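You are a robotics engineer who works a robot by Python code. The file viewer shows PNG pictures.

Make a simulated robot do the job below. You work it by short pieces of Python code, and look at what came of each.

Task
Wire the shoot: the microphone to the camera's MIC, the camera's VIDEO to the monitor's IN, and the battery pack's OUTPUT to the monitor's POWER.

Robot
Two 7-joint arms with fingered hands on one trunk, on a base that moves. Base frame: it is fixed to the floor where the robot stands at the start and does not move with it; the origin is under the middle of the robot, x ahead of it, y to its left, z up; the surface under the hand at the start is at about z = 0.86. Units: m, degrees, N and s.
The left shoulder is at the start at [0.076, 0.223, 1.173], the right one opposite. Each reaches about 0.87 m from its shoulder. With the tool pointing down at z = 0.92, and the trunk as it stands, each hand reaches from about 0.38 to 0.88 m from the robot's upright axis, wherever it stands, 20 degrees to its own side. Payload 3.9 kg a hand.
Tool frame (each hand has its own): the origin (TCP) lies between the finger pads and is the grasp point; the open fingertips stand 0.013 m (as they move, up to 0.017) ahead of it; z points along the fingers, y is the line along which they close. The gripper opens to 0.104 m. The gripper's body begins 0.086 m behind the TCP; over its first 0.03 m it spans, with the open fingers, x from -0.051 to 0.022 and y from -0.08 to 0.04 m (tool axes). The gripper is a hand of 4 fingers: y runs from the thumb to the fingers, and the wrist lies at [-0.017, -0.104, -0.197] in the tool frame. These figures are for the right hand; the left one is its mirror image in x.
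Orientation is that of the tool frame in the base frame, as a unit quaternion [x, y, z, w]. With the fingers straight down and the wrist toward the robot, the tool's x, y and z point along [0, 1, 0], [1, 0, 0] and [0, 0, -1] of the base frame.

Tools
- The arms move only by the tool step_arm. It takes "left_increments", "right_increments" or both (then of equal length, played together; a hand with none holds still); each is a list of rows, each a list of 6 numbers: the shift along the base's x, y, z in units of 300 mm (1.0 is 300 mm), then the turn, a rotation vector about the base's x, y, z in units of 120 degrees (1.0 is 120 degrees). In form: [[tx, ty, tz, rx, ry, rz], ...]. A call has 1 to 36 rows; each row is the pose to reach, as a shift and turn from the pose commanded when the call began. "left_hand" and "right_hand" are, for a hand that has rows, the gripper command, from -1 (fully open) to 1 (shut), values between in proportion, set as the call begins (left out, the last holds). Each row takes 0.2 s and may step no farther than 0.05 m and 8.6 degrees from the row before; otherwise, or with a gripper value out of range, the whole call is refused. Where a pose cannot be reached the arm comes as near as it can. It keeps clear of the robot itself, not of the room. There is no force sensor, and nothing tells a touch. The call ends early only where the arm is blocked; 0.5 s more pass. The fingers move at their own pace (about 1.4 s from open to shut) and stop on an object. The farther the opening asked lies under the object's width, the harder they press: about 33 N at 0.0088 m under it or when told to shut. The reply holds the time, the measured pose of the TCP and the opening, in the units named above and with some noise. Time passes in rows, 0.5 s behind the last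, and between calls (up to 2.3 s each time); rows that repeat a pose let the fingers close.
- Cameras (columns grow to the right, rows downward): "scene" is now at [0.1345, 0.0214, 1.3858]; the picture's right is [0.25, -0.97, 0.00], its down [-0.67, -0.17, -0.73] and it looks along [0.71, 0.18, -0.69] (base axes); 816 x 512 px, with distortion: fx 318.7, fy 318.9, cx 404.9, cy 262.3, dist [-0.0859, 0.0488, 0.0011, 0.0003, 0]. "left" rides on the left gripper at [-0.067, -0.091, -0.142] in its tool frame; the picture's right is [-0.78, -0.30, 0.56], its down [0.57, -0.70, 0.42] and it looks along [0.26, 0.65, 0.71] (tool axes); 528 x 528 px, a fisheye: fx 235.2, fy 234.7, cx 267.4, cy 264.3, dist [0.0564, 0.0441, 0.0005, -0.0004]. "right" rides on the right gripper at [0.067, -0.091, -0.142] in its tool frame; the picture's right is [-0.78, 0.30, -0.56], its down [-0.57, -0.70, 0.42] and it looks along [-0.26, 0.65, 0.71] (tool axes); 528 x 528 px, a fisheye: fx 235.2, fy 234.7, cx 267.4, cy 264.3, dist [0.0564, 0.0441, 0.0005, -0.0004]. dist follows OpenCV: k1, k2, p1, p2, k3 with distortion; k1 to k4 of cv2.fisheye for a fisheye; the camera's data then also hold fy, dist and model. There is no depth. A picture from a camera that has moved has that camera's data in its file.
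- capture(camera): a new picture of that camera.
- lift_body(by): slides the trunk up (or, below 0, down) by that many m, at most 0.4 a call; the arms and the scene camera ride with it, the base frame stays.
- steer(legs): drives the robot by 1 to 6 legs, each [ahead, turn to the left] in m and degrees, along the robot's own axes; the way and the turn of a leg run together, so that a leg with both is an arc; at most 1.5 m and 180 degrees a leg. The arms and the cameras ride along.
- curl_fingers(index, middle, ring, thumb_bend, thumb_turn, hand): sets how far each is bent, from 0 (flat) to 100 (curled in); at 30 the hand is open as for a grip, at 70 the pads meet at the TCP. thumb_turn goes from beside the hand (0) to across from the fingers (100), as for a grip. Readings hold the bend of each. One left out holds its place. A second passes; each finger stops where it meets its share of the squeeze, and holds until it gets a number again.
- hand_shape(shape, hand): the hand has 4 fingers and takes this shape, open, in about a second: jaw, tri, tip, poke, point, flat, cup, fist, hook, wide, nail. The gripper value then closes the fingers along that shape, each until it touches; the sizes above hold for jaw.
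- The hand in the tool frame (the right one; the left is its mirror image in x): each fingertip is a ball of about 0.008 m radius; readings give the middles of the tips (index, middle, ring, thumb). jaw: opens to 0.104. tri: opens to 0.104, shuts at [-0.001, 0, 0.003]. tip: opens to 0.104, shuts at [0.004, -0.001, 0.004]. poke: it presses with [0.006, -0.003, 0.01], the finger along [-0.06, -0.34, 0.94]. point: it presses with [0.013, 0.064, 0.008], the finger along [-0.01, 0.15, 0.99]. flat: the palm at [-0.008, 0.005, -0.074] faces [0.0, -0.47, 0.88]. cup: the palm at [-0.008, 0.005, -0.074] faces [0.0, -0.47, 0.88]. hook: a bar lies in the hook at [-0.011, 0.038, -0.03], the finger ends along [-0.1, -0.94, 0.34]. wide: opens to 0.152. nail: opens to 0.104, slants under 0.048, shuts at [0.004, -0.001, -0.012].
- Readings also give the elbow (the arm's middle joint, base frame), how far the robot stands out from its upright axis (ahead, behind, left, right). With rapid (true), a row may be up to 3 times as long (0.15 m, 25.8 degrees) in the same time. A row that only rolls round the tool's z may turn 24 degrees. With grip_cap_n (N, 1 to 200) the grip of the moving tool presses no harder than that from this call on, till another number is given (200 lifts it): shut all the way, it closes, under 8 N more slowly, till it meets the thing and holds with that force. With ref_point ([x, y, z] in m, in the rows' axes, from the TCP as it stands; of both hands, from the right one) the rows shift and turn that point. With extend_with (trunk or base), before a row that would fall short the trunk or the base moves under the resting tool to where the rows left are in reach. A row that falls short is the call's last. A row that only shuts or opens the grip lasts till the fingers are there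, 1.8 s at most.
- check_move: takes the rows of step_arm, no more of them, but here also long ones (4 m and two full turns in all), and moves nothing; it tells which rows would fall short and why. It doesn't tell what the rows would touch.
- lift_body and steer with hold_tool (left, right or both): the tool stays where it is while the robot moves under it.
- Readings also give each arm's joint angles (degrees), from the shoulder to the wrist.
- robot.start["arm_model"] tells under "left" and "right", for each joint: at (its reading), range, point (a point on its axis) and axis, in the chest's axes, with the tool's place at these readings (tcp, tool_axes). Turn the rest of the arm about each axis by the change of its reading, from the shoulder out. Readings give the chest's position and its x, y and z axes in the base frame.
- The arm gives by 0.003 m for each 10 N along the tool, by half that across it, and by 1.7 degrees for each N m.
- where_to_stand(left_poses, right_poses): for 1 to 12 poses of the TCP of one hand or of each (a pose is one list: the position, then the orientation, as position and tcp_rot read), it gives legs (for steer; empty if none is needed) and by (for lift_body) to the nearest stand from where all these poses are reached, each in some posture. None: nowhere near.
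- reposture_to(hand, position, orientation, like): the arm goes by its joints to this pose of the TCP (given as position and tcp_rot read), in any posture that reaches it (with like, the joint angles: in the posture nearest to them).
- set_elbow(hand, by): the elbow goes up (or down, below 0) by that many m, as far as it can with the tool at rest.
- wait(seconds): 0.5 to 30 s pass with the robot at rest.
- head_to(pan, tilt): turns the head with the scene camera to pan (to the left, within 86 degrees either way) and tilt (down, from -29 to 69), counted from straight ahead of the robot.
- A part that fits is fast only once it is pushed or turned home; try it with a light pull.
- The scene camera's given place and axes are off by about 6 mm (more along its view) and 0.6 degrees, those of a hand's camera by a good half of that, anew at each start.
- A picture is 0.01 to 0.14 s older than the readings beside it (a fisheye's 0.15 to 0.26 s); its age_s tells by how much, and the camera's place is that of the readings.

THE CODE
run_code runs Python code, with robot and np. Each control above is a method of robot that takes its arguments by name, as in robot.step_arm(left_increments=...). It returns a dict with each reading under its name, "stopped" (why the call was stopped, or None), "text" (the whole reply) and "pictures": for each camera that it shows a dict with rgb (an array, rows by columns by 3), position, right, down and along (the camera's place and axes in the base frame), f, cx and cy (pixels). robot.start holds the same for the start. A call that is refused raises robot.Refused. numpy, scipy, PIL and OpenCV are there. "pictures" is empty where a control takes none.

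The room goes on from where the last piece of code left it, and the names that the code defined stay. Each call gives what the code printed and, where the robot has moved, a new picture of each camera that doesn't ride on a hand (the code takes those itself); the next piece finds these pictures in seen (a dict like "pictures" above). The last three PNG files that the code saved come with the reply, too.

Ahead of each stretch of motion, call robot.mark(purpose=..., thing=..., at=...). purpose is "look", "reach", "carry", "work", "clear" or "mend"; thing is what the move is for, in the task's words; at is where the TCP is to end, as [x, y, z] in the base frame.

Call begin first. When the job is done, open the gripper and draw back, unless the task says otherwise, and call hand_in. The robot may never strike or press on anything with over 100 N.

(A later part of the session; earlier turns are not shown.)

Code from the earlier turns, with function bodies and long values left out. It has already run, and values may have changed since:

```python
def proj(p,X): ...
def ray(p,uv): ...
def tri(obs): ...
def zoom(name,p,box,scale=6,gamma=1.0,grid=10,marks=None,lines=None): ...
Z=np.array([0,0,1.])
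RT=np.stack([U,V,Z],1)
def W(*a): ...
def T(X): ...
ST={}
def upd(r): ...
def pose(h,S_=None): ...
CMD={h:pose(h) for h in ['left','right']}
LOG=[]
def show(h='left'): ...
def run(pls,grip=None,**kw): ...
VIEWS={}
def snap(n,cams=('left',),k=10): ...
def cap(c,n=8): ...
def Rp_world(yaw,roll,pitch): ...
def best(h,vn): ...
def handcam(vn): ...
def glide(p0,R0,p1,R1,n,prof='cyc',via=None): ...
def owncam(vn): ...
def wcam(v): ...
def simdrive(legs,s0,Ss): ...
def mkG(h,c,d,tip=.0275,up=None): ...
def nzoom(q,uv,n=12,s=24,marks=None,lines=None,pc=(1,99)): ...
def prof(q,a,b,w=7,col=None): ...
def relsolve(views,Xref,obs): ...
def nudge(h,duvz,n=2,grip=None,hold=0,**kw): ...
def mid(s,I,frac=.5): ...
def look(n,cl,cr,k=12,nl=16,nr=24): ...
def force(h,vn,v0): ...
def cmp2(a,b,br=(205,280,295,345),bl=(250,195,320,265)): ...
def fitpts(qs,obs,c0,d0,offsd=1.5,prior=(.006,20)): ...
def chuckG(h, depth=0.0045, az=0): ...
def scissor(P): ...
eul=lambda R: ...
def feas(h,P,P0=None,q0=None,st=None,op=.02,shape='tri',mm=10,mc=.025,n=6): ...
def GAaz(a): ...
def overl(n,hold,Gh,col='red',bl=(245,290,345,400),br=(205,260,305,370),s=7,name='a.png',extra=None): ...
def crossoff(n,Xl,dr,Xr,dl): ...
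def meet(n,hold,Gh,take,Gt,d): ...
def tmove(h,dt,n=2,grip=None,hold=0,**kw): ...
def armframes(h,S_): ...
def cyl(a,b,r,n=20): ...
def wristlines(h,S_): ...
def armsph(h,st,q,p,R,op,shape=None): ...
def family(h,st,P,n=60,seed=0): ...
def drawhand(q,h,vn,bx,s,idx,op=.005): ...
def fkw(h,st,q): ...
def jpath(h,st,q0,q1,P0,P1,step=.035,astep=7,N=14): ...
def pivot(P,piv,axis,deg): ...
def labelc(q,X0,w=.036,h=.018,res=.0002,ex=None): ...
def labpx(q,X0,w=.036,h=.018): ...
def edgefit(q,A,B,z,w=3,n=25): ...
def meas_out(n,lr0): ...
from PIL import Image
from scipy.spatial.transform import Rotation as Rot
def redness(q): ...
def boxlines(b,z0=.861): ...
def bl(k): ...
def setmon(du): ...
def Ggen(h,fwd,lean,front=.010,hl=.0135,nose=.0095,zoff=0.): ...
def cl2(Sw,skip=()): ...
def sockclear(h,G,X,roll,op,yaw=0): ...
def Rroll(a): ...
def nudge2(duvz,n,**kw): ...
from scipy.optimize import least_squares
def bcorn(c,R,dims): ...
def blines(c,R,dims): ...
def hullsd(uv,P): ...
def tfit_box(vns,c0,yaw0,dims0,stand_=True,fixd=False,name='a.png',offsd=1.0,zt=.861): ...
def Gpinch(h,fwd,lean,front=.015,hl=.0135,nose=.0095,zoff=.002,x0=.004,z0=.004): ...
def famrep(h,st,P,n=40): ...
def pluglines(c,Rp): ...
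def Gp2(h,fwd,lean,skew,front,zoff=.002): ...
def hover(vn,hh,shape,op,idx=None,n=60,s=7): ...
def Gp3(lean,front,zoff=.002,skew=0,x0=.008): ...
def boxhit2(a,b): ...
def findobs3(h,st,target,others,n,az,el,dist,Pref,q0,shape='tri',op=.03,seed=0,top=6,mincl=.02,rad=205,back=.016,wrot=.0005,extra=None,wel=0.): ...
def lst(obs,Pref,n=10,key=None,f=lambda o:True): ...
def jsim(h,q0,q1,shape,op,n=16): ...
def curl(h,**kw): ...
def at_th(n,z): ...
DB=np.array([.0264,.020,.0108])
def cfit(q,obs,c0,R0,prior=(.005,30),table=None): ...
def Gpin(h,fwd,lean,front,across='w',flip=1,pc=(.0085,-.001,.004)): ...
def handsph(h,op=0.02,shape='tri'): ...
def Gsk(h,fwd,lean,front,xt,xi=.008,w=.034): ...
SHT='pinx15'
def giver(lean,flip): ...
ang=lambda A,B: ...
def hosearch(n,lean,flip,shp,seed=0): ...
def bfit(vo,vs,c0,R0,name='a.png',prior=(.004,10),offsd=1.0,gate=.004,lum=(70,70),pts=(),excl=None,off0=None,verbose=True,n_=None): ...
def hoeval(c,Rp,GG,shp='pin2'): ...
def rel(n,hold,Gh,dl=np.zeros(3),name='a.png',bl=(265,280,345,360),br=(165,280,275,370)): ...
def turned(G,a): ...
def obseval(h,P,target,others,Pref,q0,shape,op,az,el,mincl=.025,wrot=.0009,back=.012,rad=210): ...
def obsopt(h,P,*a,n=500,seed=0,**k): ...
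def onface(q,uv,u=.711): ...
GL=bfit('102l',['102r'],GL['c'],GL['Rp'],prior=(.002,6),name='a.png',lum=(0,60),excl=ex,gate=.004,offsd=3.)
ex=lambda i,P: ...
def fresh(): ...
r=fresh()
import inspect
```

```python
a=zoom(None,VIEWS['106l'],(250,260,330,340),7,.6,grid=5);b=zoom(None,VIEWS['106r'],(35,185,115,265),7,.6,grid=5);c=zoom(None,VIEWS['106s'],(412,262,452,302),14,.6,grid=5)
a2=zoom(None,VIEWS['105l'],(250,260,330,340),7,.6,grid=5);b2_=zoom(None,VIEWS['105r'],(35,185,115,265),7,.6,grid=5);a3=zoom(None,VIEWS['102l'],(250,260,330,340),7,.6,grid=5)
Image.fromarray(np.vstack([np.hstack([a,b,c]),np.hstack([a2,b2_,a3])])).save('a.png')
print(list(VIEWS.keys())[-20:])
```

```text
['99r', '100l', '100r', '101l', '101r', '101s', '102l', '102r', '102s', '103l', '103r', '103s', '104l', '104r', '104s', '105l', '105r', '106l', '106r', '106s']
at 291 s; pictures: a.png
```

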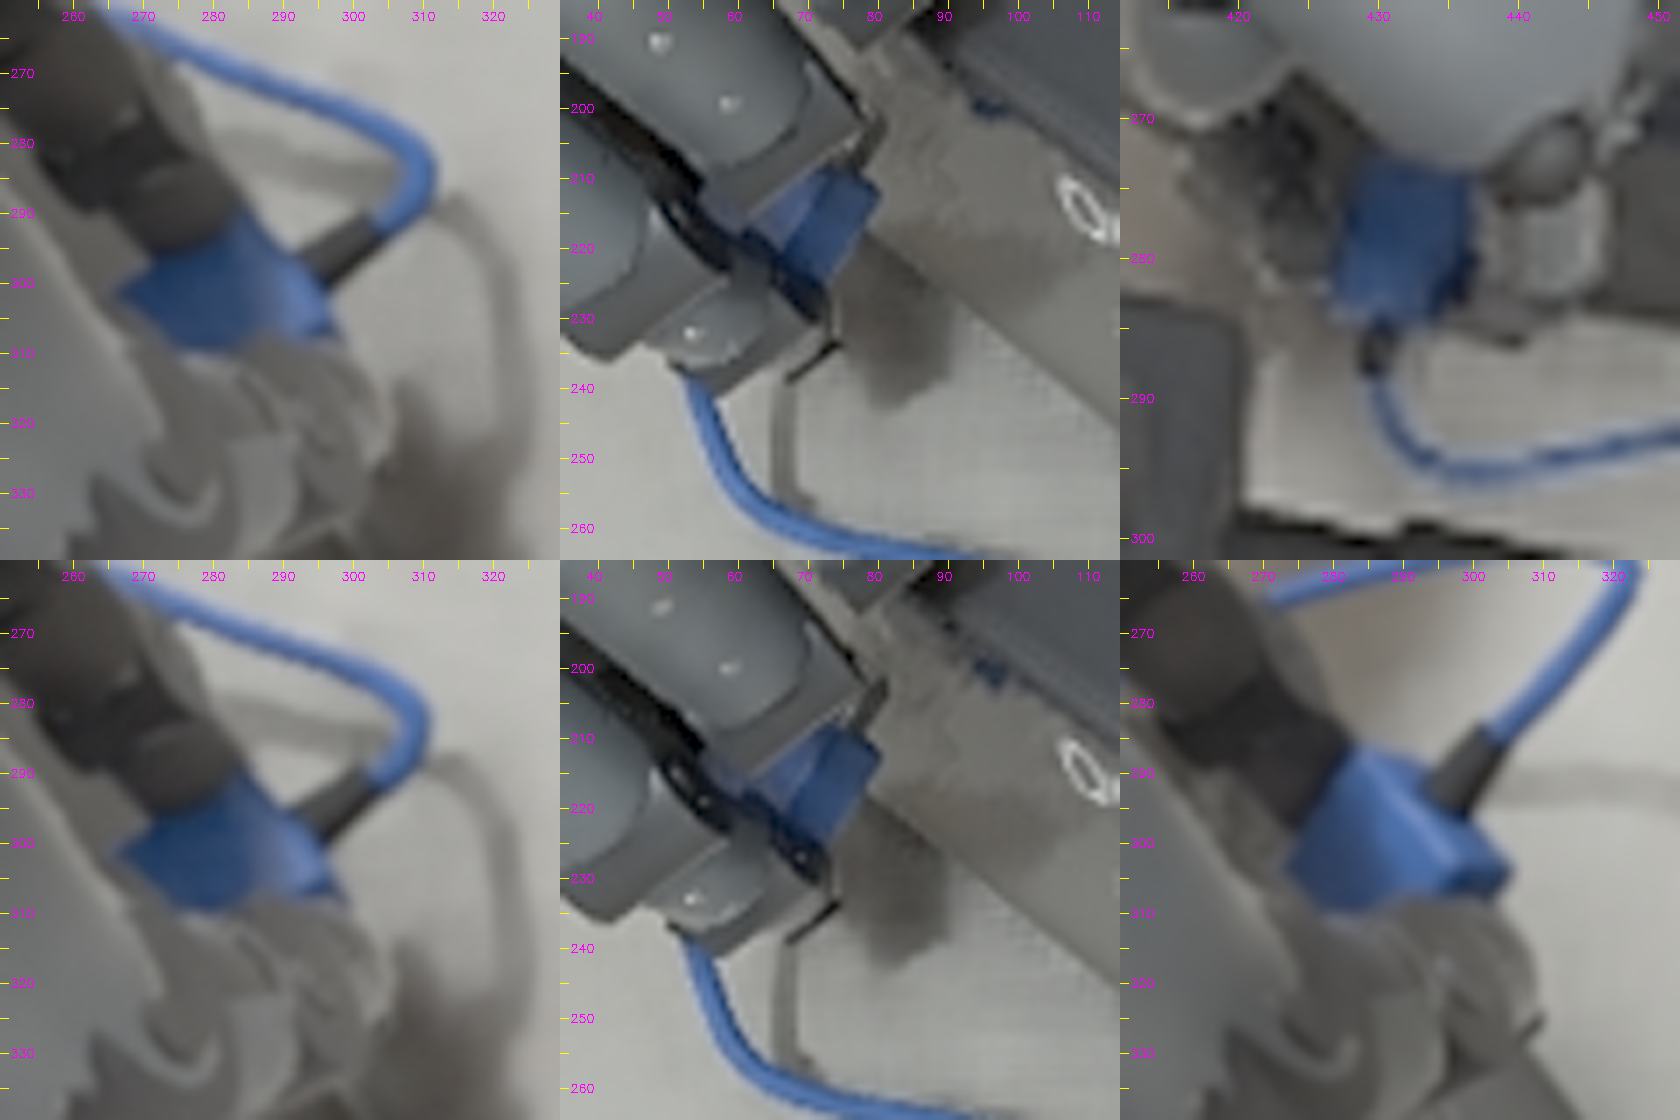

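```python
t,R=best('left','106l')
print('hand',T(t).round(4),(RT.T@R).round(3))
cw=t+R@GL['c'];Rw=R@GL['Rp'];e=Rot.from_matrix(RT.T@Rw).as_euler('ZYX',degrees=True);print('GL world',T(cw).round(4),np.round([e[0],-e[2],-e[1]],1))
# triangulate end of relief
ql,qr,qs=wcam('106l'),wcam('106r'),wcam('106s')
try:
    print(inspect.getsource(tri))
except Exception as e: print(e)
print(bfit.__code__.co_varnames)
R0=R.T@Rp_world(-5,15,25)
out=bfit('106l',['106r'],GL['c'],R0,prior=(.004,15))
print(out)
```

```text
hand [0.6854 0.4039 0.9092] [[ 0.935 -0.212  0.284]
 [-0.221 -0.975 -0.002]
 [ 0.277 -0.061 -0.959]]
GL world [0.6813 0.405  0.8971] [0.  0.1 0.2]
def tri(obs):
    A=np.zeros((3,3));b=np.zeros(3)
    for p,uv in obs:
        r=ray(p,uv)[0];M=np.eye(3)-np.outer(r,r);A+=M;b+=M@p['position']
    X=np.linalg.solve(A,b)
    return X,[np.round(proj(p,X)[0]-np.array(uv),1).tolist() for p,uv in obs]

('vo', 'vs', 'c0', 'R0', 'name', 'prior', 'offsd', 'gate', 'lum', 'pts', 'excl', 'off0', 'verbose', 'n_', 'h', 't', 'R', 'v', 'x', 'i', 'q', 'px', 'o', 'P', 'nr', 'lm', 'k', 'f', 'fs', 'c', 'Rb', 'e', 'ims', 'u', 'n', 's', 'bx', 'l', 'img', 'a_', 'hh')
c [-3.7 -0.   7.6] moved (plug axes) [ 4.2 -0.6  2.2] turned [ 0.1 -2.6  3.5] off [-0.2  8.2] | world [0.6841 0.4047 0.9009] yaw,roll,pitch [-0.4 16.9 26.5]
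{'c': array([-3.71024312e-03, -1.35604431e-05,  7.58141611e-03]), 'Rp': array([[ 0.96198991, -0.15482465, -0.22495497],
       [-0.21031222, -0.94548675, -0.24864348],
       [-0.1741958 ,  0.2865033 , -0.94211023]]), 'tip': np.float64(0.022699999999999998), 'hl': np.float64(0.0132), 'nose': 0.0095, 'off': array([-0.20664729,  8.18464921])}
at 291 s; pictures: a.png
```

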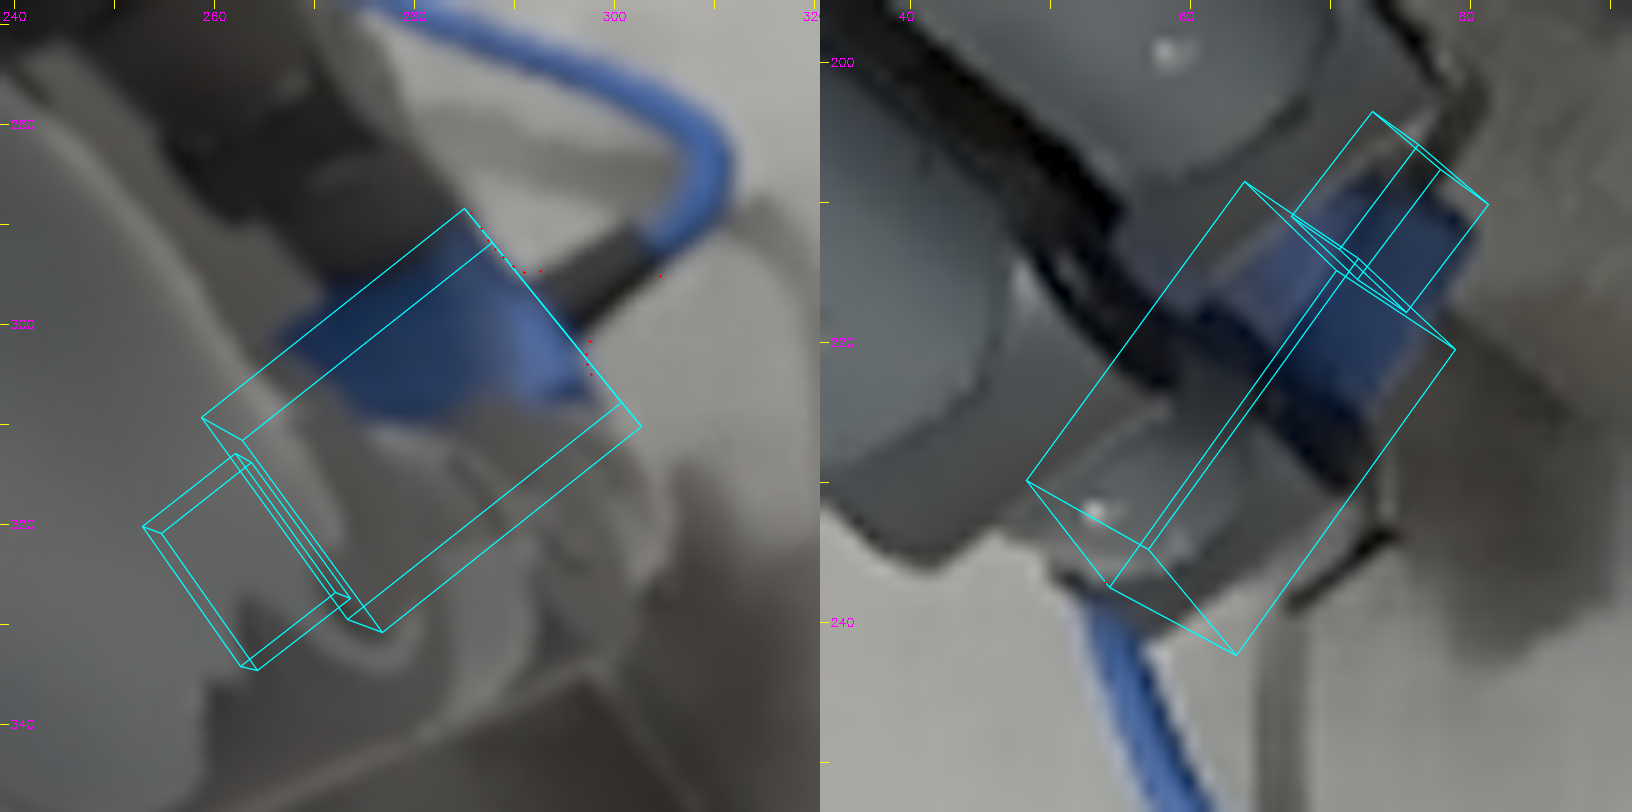

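```python
def mfit(obs,c0,R0,offs,prior=(.004,20),name='a.png',nn=(38,30,18),show_=True):
    """obs: {view:[('p',Xplug_mm,uv),('l',(Xa,Xb),uv)]}; offs {view:(off0,sd)}; world pose"""
    vs=list(obs);qs=[wcam(v) for v in vs]
    def m(x): return c0+x[:3],Rot.from_rotvec(np.radians(x[3:6])).as_matrix()@R0
    def f(x):
        c,R=m(x);r=[x[:3]/prior[0],x[3:6]/prior[1]]
        for i,(v,q) in enumerate(zip(vs,qs)):
            o=x[6+2*i:8+2*i];r.append((o-np.array(offs[v][0]))/offs[v][1])
        for i,(v,q) in enumerate(zip(vs,qs)):
            o=x[6+2*i:8+2*i]
            for k,X,uv in obs[v]:
                P=proj(q,c+np.atleast_2d(X)*1e-3@R.T)+o
                if k=='p': r.append((P[0]-uv)/.5)
                else:
                    d=(P[1]-P[0]);d/=np.linalg.norm(d);r.append([np.cross(d,np.array(uv)-P[0])/.4])
        return np.concatenate(r)
    o=least_squares(f,np.zeros(6+2*len(vs)),x_scale=[1e-3]*3+[1]*(3+2*len(vs)),loss='soft_l1',f_scale=2);c,R=m(o.x)
    e=Rot.from_matrix(RT.T@R).as_euler('ZYX',degrees=True);print('c',T(c).round(4),'yaw,roll,pitch',np.round([e[0],-e[2],-e[1]],1),'off',o.x[6:].round(1),'res',(o.fun[6+2*len(vs):]*.5).round(1))
    if show_:
        ims=[]
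        for i,(v,q) in enumerate(zip(vs,qs)):
            off=o.x[6+2*i:8+2*i];u,w=(proj(q,c)[0]+off).astype(int);n=int(.032*q['f']/np.linalg.norm(c-q['position']))+3;s=(1680//len(vs) if len(vs)>2 else 820)//(2*n)
            Ls=[proj(q,l)+off for l in pluglines(c,R)+[np.array([c-R[:,0]*s_ for s_ in(.0132,.0232)])]]
            ims.append(zoom(None,q,(u-n,w-n,u+n,w+n),s,.6,grid=5,lines=Ls,marks=[uv for k,X,uv in obs[v]]))
        hh=min(len(i) for i in ims);Image.fromarray(np.hstack([i[:hh] for i in ims])).save(name)
    return c,R
a,b,h_=13.2,10,5.4
obs={'106l':[('p',(-23.2,0,0),(303,292)),('l',((-13,0,0),(-23,0,0)),(295,297.2)),('l',((-a,-b,h_),(a,-b,h_)),(267,300.3)),('l',((-a,-b,-h_),(-a,b,-h_)),(288,294))],
'106r':[('p',(a,-b,-h_),(80.7,212.3)),('l',((a,-b,-h_),(-a,-b,-h_)),(73,224.5)),('p',(a,-b,h_),(74,208)),('l',((a,-b,h_),(-a,-b,h_)),(67,219.5))],
'106s':[('p',(-23.2,0,0),(430,288.2)),('l',((-a,b,h_),(a,b,h_)),(426.8,281)),('l',((-a,b,h_),(a,b,h_)),(428,276))]}
c,Rb=mfit(obs,cw,Rp_world(0,15,25),{'106l':((0,0),.3),'106r':((0,0),1.5),'106s':((0,0),1.5)})
```

```text
c [0.6845 0.4034 0.9014] yaw,roll,pitch [-0.6 -0.7 30.7] off [-0.  -0.   0.1 -0.3 -0.2  0. ] res [-0.2 -0.3 -0.3  0.1  0.   0.4 -0.3  0.1 -0.2  0.5 -0.2 -0.2 -0.1 -0.2
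 -0.1]
at 291 s; pictures: a.png
```

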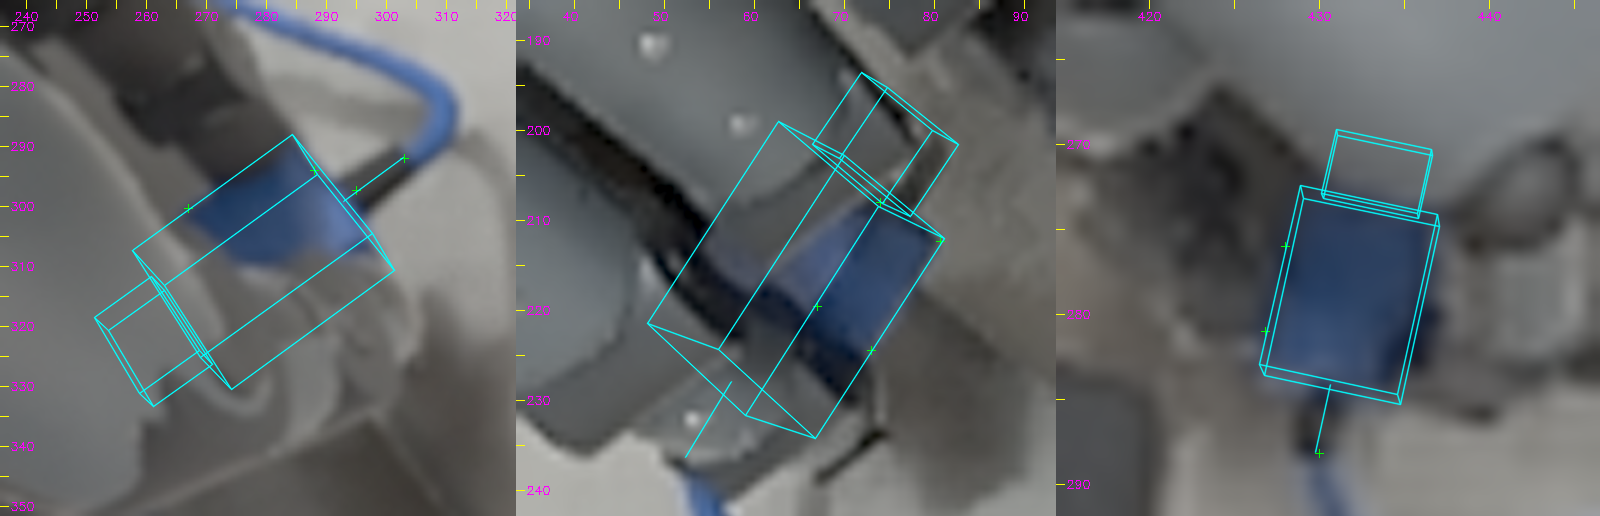

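```python
ims=[];ims2=[]
for n in ['100','101','102','103','104','106']:
    v=VIEWS[n+'l'];S_=v['ST'];print(n,S_['time_s'],T(S_['left_position']).round(4),S_['left_bend'],S_['left_fingertips'][0],S_['left_fingertips'][3],'R',T(S_['right_position']).round(3))
    ims.append(zoom(None,v,(200,190,380,370),3,.6,grid=0))
Image.fromarray(np.vstack([np.hstack(ims[:3]),np.hstack(ims[3:])])).save('a.png')
ims=[zoom(None,VIEWS[n+'s'],(400,240,680,380),3,.7,grid=0) for n in['101','102','103','106']]
Image.fromarray(np.vstack([np.hstack(ims[:2]),np.hstack(ims[2:])])).save('b.png')
ims=[zoom(None,VIEWS[n+'r'],(10,130,290,330),3,.7,grid=0) for n in['101','102','103','104']]
Image.fromarray(np.vstack([np.hstack(ims[:2]),np.hstack(ims[2:])])).save('c.png')
```

```text
100 269.1 [0.689  0.1081 1.0267] [59.0, 100.0, 100.0, 68.0, 91.0] [-0.008, 0.0192, 0.0065] [-0.0138, -0.0144, 0.0046] R [0.704 0.101 1.029]
101 271.6 [0.6894 0.1081 1.0264] [60.0, 100.0, 100.0, 68.0, 91.0] [-0.008, 0.0192, 0.0065] [-0.0138, -0.0144, 0.0046] R [0.73  0.09  1.076]
102 275.1 [0.6662 0.3432 0.9653] [61.0, 100.0, 100.0, 65.0, 90.0] [-0.0082, 0.0171, 0.0057] [-0.0151, -0.0158, 0.0033] R [0.708 0.19  0.9  ]
103 277.0 [0.6854 0.4059 0.9093] [61.0, 100.0, 100.0, 65.0, 93.0] [-0.0082, 0.0171, 0.0057] [-0.0123, -0.0137, 0.003] R [0.706 0.191 0.901]
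104 277.0 [0.6854 0.4059 0.9093] [61.0, 100.0, 100.0, 65.0, 93.0] [-0.0082, 0.0171, 0.0057] [-0.0123, -0.0137, 0.003] R [0.706 0.191 0.901]
106 287.3 [0.6855 0.4055 0.9095] [61.0, 100.0, 100.0, 65.0, 93.0] [-0.0082, 0.0171, 0.0057] [-0.0123, -0.0137, 0.003] R [0.706 0.192 0.934]
at 291 s; pictures: a.png, b.png, c.png
```

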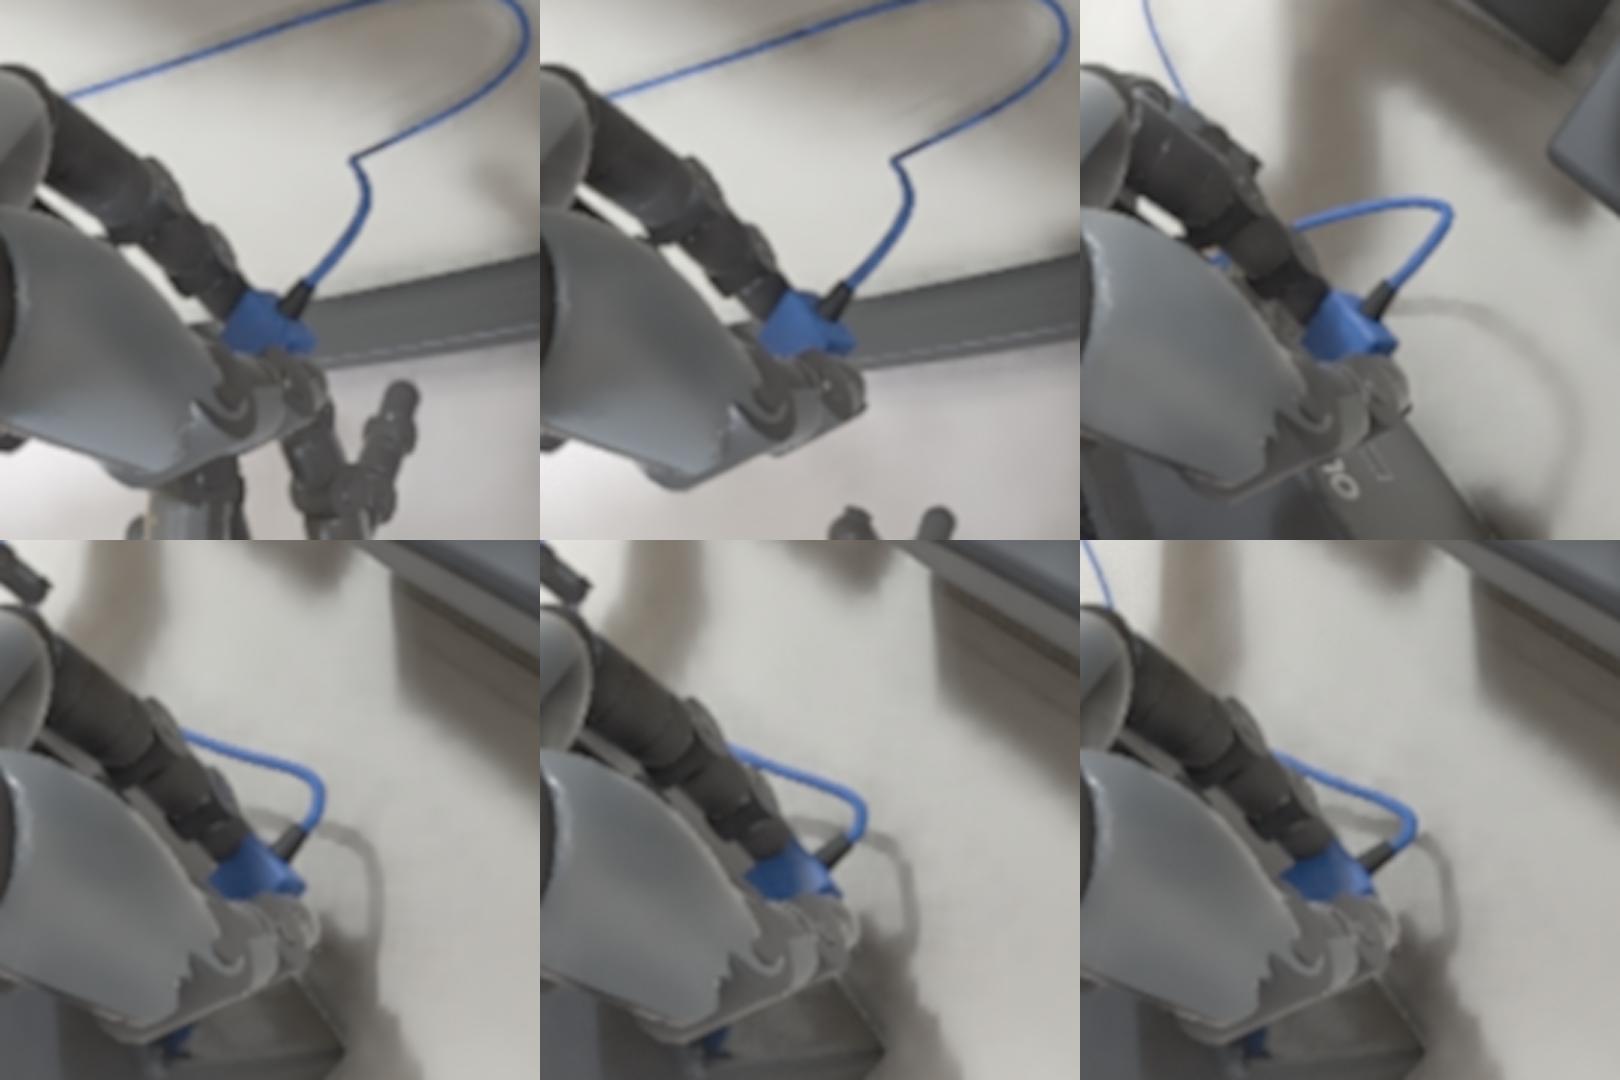

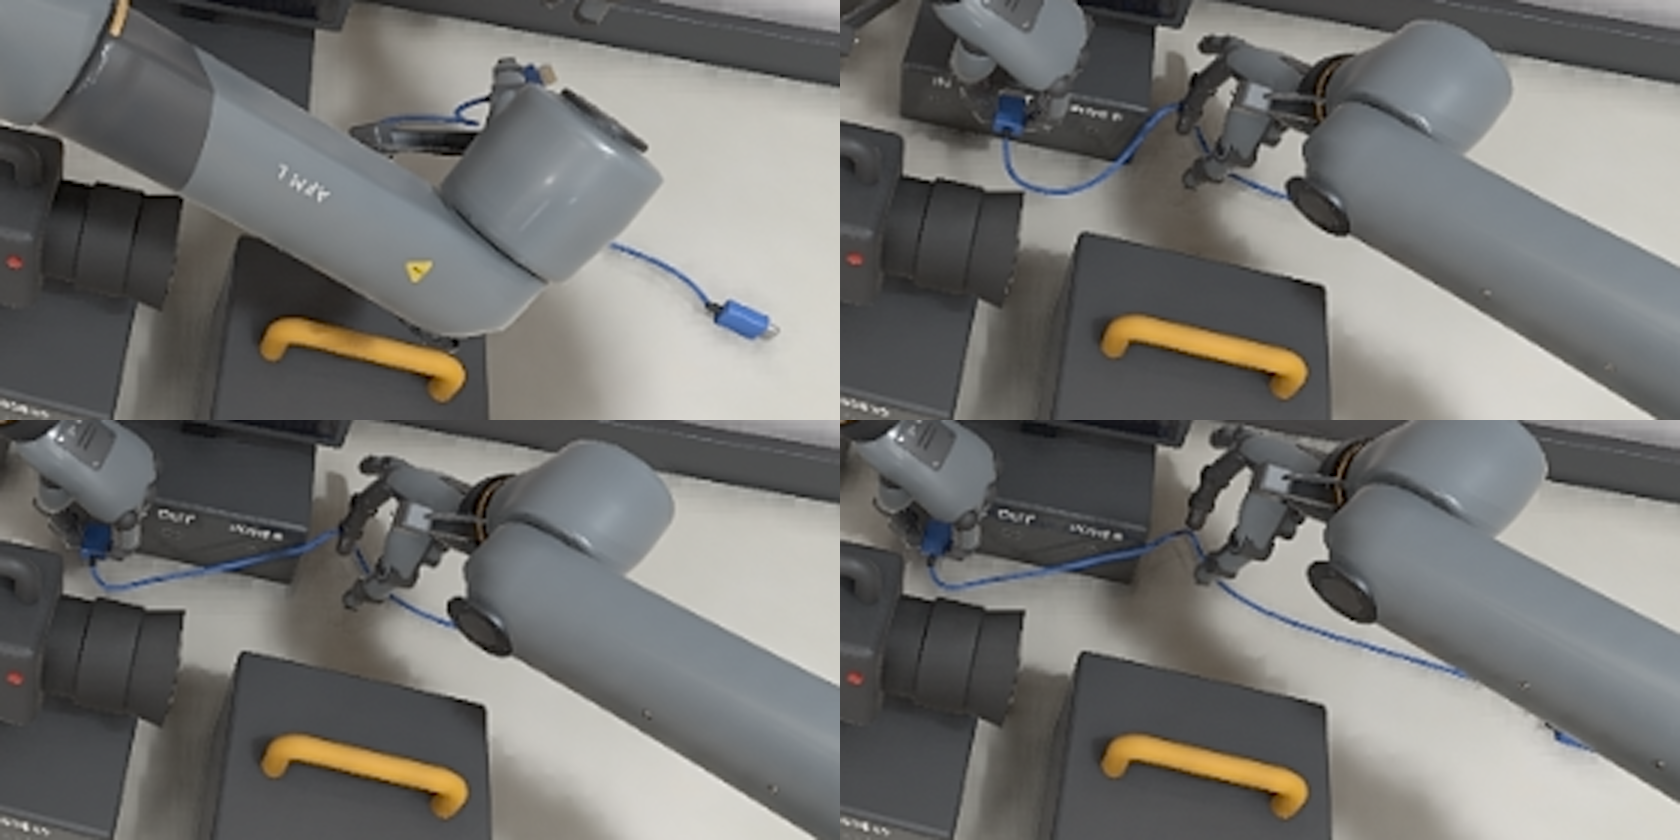

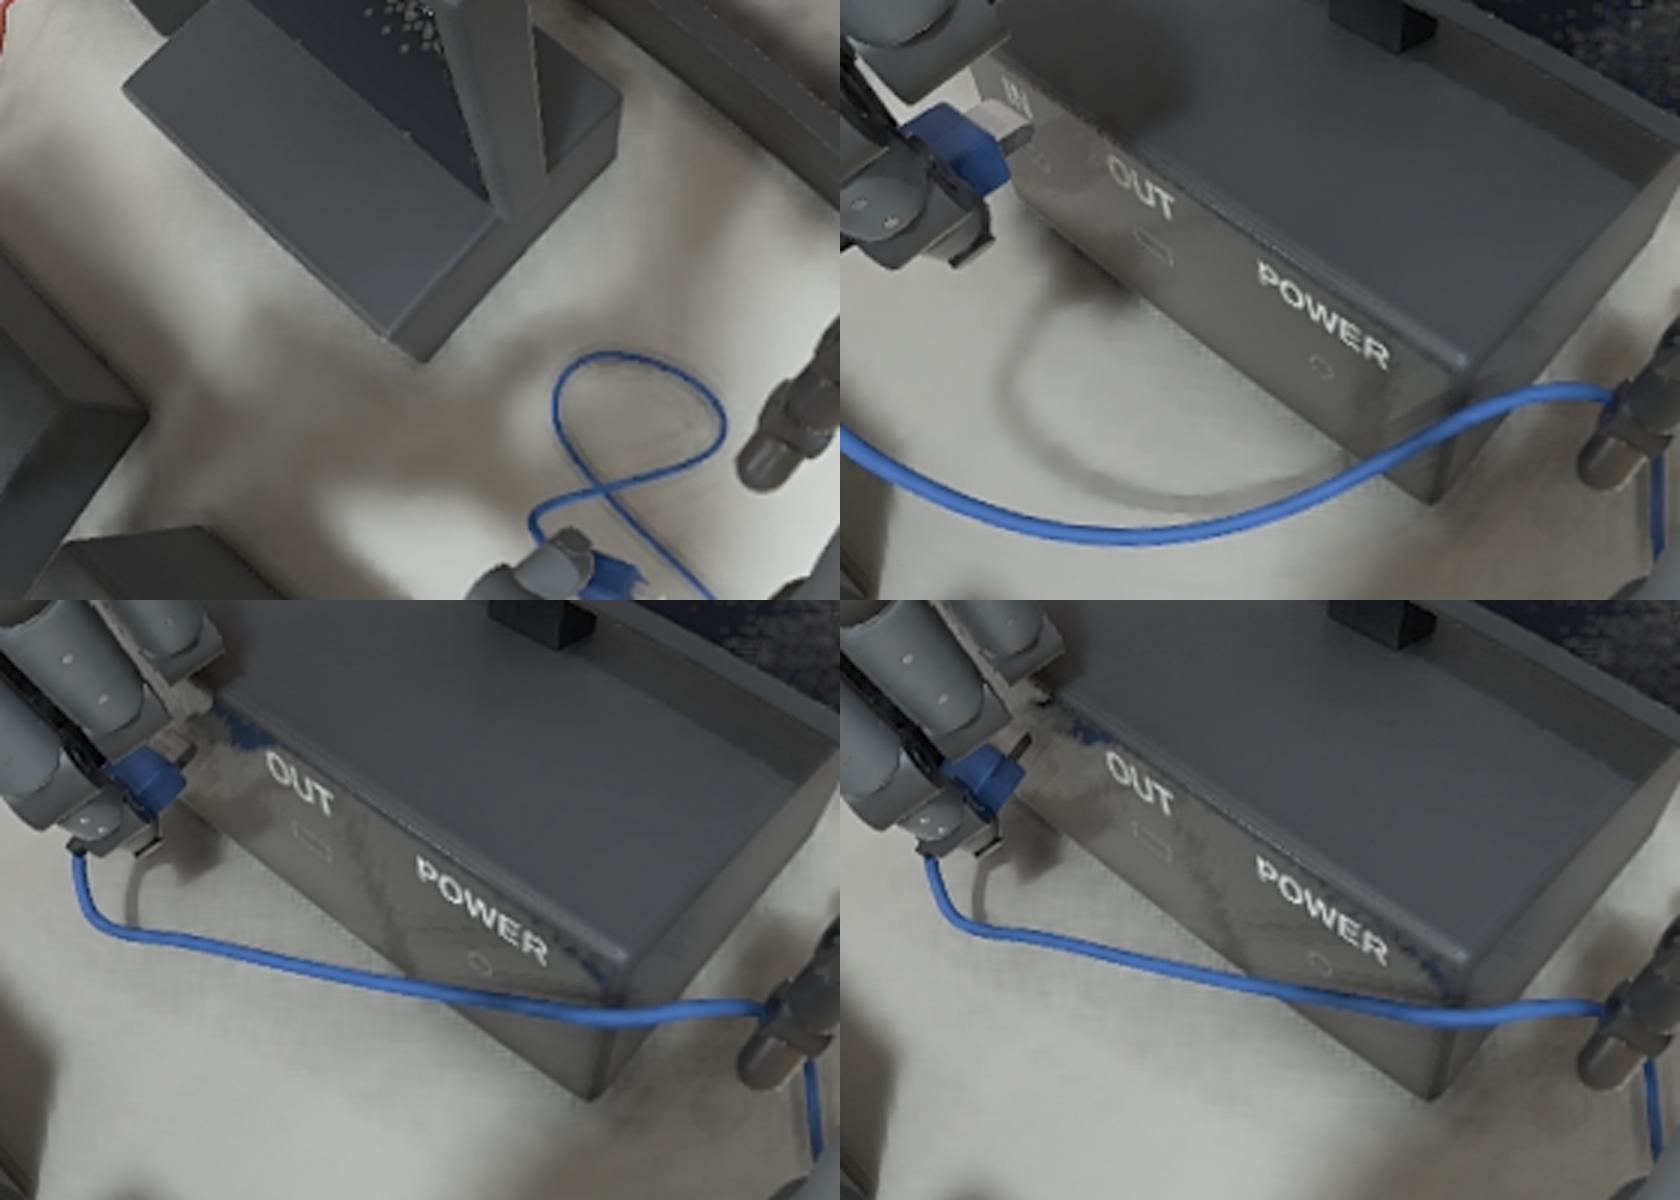

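```python
D={}
for S_ in LOG+[v['ST'] for v in VIEWS.values() if 'ST' in v]:
    for h in('left','right'):
        if h+'_bend' in S_ and S_.get(h+'_shape')=='fingers':
            for k in range(3):
                x=np.array(S_[h+'_fingertips'][k]);x[0]*=(1 if h=='right' else -1)
                D[(k,S_[h+'_bend'][k],tuple(x.round(3)))]=1
for k in sorted(D): print(k[0],k[1],[float(a) for a in k[2]])
print(SHT if 'SHT' in globals() else None)
```

```text
0 49.0 [0.01, 0.033, 0.006]
0 54.0 [0.009, 0.028, 0.004]
0 55.0 [0.009, 0.022, 0.008]
0 55.0 [0.009, 0.027, 0.004]
0 56.0 [0.009, 0.026, 0.004]
0 56.0 [0.01, 0.026, 0.004]
0 59.0 [0.008, 0.019, 0.006]
0 60.0 [0.008, 0.019, 0.005]
0 60.0 [0.008, 0.019, 0.006]
0 61.0 [0.008, 0.016, 0.006]
0 61.0 [0.008, 0.017, 0.006]
0 65.0 [0.008, 0.013, 0.005]
0 68.0 [0.008, 0.009, 0.005]
0 68.0 [0.009, 0.009, 0.004]
0 71.0 [0.007, 0.001, 0.003]
1 0.0 [-0.011, 0.106, -0.02]
1 0.0 [-0.011, 0.106, -0.019]
1 15.0 [-0.011, 0.085, -0.006]
1 100.0 [-0.012, -0.007, -0.057]
1 100.0 [-0.012, -0.001, -0.057]
2 100.0 [-0.031, -0.009, -0.061]
2 100.0 [-0.03, -0.009, -0.061]
2 100.0 [-0.03, -0.003, -0.064]
pinx15
at 291 s; pictures: none, as the robot has not moved
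```

```python
ql,qr,qs=wcam('106l'),wcam('106r'),wcam('106s')
tr,Rr=best('right','106r');tips=np.array(VIEWS['106r']['ST']['right_fingertips'])@Rr.T+tr;print(T(tips).round(4))
a=zoom(None,VIEWS['106r'],(220,245,310,335),9,.6,grid=5);b=zoom(None,VIEWS['106s'],(495,255,545,305),16,.6,grid=5,marks=proj(qs,tips))
Image.fromarray(np.hstack([a[:800],b[:800]])).save('a.png')
a=zoom(None,VIEWS['106l'],(160,140,260,260),7,.6,grid=5,marks=proj(ql,tips));b=zoom(None,VIEWS['104s'],(495,255,545,305),16,.6,grid=5)
Image.fromarray(np.hstack([a[:800],b[:800]])).save('b.png')
X,res=tri([(qr,(268,289)),(qs,(516.5,277.5))]);print(T(X),res)
```

```text
[[0.7306 0.2051 0.931 ]
 [0.8148 0.1917 0.9442]
 [0.7066 0.1454 0.984 ]
 [0.677  0.1983 0.9331]]
[0.75939216 0.19812582 0.88170788] [[-0.1, -0.3], [0.1, 0.1]]
at 291 s; pictures: a.png, b.png
```

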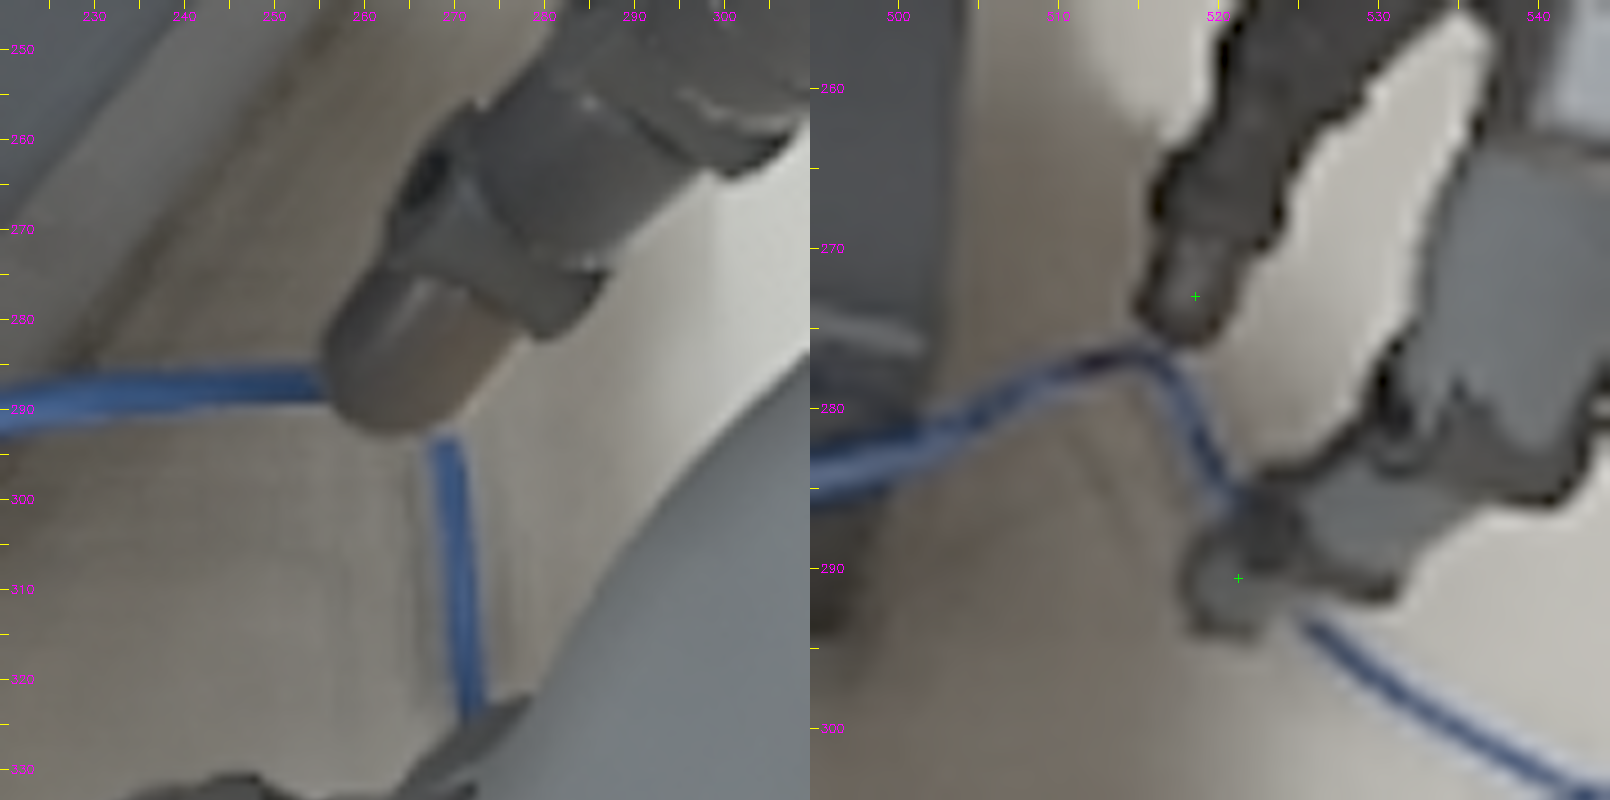

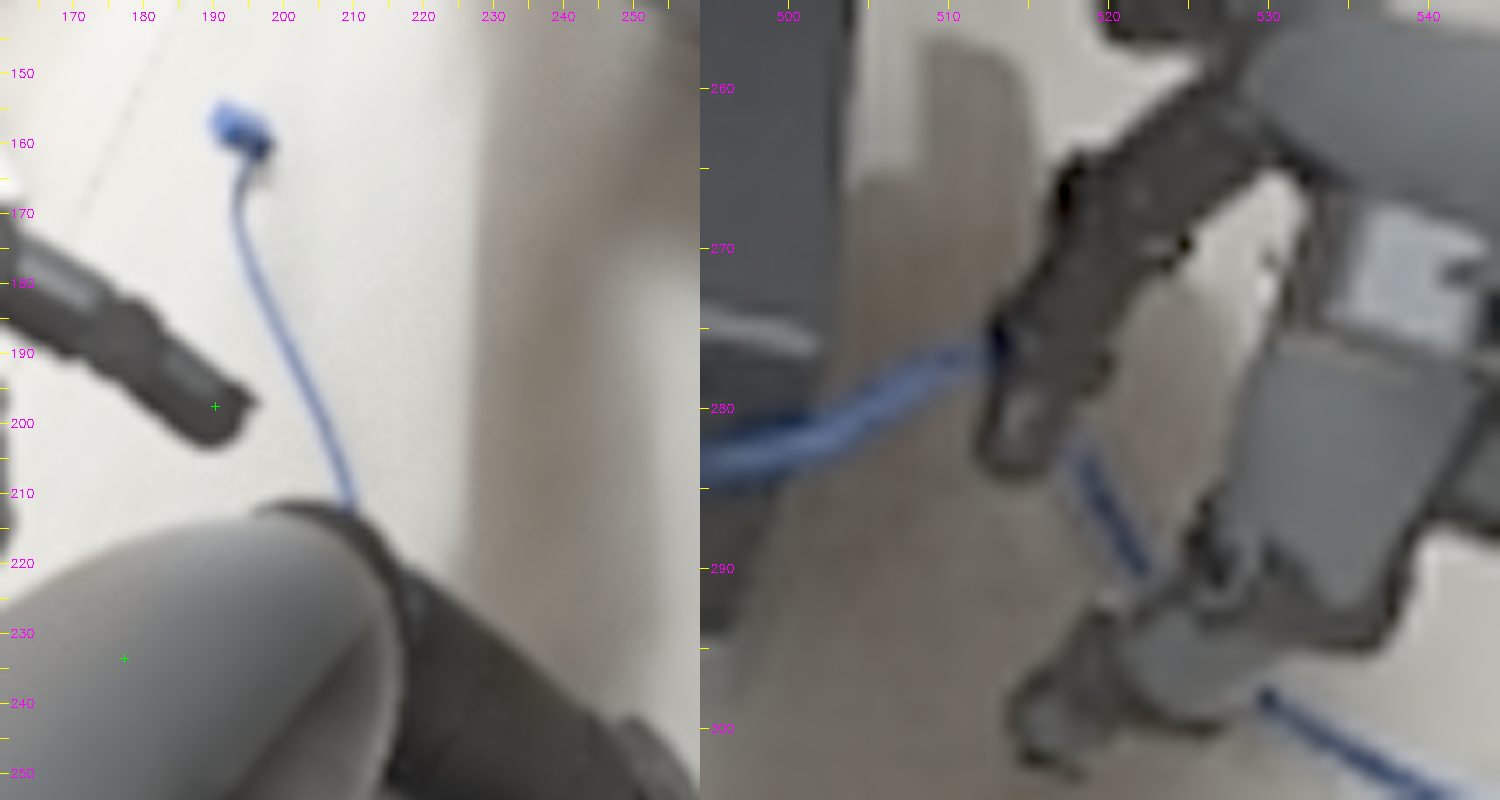

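```python
def bluepts(q,box,thr=25):
    x0,y0,x1,y1=box;I=q['rgbf'][y0:y1,x0:x1];w=np.clip(I[...,2]-I[...,0]-thr,0,None);return w
from scipy import ndimage as ndi
def trace(qa,pa,qb,rng=(.05,.6),thr=18):
    Bm=ndi.gaussian_filter(np.clip(qb['rgbf'][...,2]-qb['rgbf'][...,0]-thr,0,None),.6);out=[]
    for uv in pa:
        r=ray(qa,uv)[0];s=np.arange(rng[0],rng[1],.0005);X=qa['position']+np.outer(s,r);ok=X[:,2]>.855;X=X[ok];P=proj(qb,X)
        val=ndi.map_coordinates(Bm,[P[:,1],P[:,0]],order=1);pk=[i for i in range(1,len(val)-1) if val[i]>8 and val[i]>=val[i-1] and val[i]>val[i+1]]
        print(np.round(uv,1),[(T(X[i]).round(3).tolist(),int(val[i])) for i in pk])
def ridge(q,cols,yr):
    out=[]
    for u in cols:
        w=np.clip(q['rgbf'][yr[0]:yr[1],u,2]-q['rgbf'][yr[0]:yr[1],u,0]-25,0,None);i=np.argmax(w);k=np.arange(max(0,i-4),min(len(w),i+5));out.append((u,yr[0]+(w[k]*k).sum()/w[k].sum()))
    return out
pa=[(55,243),(58,250)]+ridge(qr,range(65,256,12),(252,298))+[(269,295),(270,305),(271.5,320)]
trace(qr,pa,qs)
print()
trace(qr,pa[:10],ql)
print(T(qr['position']),T(qs['position']),T(ql['position']))
```

```text
[ 55 243] []
[ 58 250] [([0.661, 0.397, 0.876], 8)]
[ 65.  258.4] [([0.66, 0.385, 0.874], 16)]
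[ 77.  262.6] [([0.663, 0.361, 0.886], 15), ([0.664, 0.364, 0.883], 15), ([0.664, 0.367, 0.879], 17), ([0.666, 0.373, 0.872], 15), ([0.666, 0.374, 0.87], 15)]
[ 89.  265.3] [([0.672, 0.361, 0.871], 15), ([0.674, 0.367, 0.862], 11)]
[101.  268.7] [([0.67, 0.328, 0.901], 9), ([0.672, 0.334, 0.892], 13), ([0.673, 0.336, 0.889], 13), ([0.674, 0.338, 0.885], 12)]
[113.  272.1] [([0.674, 0.315, 0.904], 15), ([0.674, 0.317, 0.902], 15), ([0.676, 0.32, 0.896], 15), ([0.678, 0.326, 0.887], 17)]
[125.  275.4] [([0.674, 0.297, 0.918], 10), ([0.677, 0.302, 0.909], 13), ([0.679, 0.307, 0.9], 19), ([0.682, 0.312, 0.891], 23)]
[137.  278.5] [([0.68, 0.291, 0.913], 24), ([0.682, 0.295, 0.904], 26), ([0.685, 0.299, 0.895], 20), ([0.688, 0.304, 0.886], 15), ([0.691, 0.309, 0.876], 8)]
[149.  281.1] [([0.683, 0.28, 0.916], 25), ([0.686, 0.284, 0.907], 31), ([0.689, 0.288, 0.898], 30)]
[161.  283.7] [([0.686, 0.27, 0.919], 17), ([0.689, 0.274, 0.91], 22), ([0.692, 0.277, 0.901], 24), ([0.695, 0.281, 0.892], 20)]
[173.  286.2] [([0.688, 0.261, 0.923], 15), ([0.692, 0.264, 0.914], 17), ([0.695, 0.267, 0.905], 14), ([0.7, 0.271, 0.893], 9)]
[185.  288.9] [([0.694, 0.254, 0.918], 16), ([0.698, 0.256, 0.909], 14)]
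[197.  291.4] [([0.693, 0.242, 0.931], 9), ([0.696, 0.244, 0.923], 11), ([0.7, 0.246, 0.913], 11)]
[209.  291.8] []
[221.  290.3] []
[233.  288.5] []
[245.  287.6] []
[269 295] []
[270 305] []
[271.5 320. ] []

[ 55 243] [([0.65, 0.329, 0.957], 18), ([0.66, 0.383, 0.902], 58), ([0.663, 0.401, 0.883], 50)]
[ 58 250] [([0.648, 0.322, 0.958], 16), ([0.648, 0.323, 0.957], 15), ([0.659, 0.387, 0.887], 49), ([0.66, 0.388, 0.886], 47), ([0.661, 0.396, 0.877], 65)]
[ 65.  258.4] [([0.647, 0.314, 0.957], 13), ([0.661, 0.387, 0.871], 54), ([0.661, 0.388, 0.87], 54)]
[ 77.  262.6] [([0.651, 0.309, 0.953], 15), ([0.666, 0.373, 0.872], 46), ([0.666, 0.374, 0.87], 48), ([0.667, 0.379, 0.863], 13), ([0.668, 0.383, 0.859], 65)]
[ 89.  265.3] [([0.656, 0.306, 0.947], 18), ([0.671, 0.358, 0.875], 56)]
[101.  268.7] [([0.675, 0.343, 0.879], 36), ([0.676, 0.344, 0.878], 37), ([0.676, 0.344, 0.876], 37), ([0.676, 0.345, 0.875], 37)]
[113.  272.1] []
[125.  275.4] []
[137.  278.5] []
[149.  281.1] []
[0.62703999 0.20588964 1.08482448] [0.19827656 0.34069076 1.50527661] [0.60333068 0.50677837 1.03492934]
at 291 s; pictures: none, as the robot has not moved
```

```python
pL,RL=CMD['left'];pR,RR=CMD['right']
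print(T(pL),T(pR))
robot.mark(purpose='mend',thing='video plug, tilted in the fingers',at=list(pL+W(-.006,0,0)))
run({'left':glide(pL,RL,pL+W(-.006,0,0),RL,3),'right':glide(pR,RR,pR+W(0,0,-.035),RR,3,'trap')},grip_cap_n=12)
print(ST['left_bend'],ST['left_fingertips'])
snap('107',('left','right'),4)
def two(n,name='a.png',bl=(245,265,335,355),br=(30,150,120,240),g=.6):
    a=zoom(None,VIEWS[n+'l'],bl,810//(bl[3]-bl[1]),g,grid=5);b=zoom(None,VIEWS[n+'r'],br,810//(br[3]-br[1]),g,grid=5);h=min(len(a),len(b));Image.fromarray(np.hstack([a[:h],b[:h]])).save(name)
two('107')
```

```text
[0.68444279 0.40334114 0.90997358] [0.70718159 0.19031734 0.93323121]
left t 291.9 uvz [0.6795 0.4045 0.9082] err mm [ 1.   1.1 -1.8] rot err [ 0.06 -0.3   0.12] open 0.0159 q [59.7, 48.6, -73.2, 86.3, 100.5, -44.9, -70.9] elbow [0.39 0.69 1.23] chest z 1.3022
right t 291.9 uvz [0.7078 0.1912 0.8975] err mm [ 0.6  0.8 -0.7] rot err [-0.05  0.33  0.11] open 0.0387 q [43.0, 48.4, -63.5, 90.1, 45.4, -40.7, 54.5] elbow [ 0.34 -0.08  1.17] chest z 1.3022
["left joints allow a turn about the tool's z of: [140.0, -20.0]", "right joints allow a turn about the tool's z of: [120.0, -20.0]"]
[64.0, 100.0, 100.0, 66.0, 91.0] [[-0.0086, 0.0147, 0.005], [0.0123, -0.0068, -0.0566], [0.0303, -0.0094, -0.0606], [-0.0147, -0.0162, 0.0036]]
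at 292 s; pictures: scene, a.png
```

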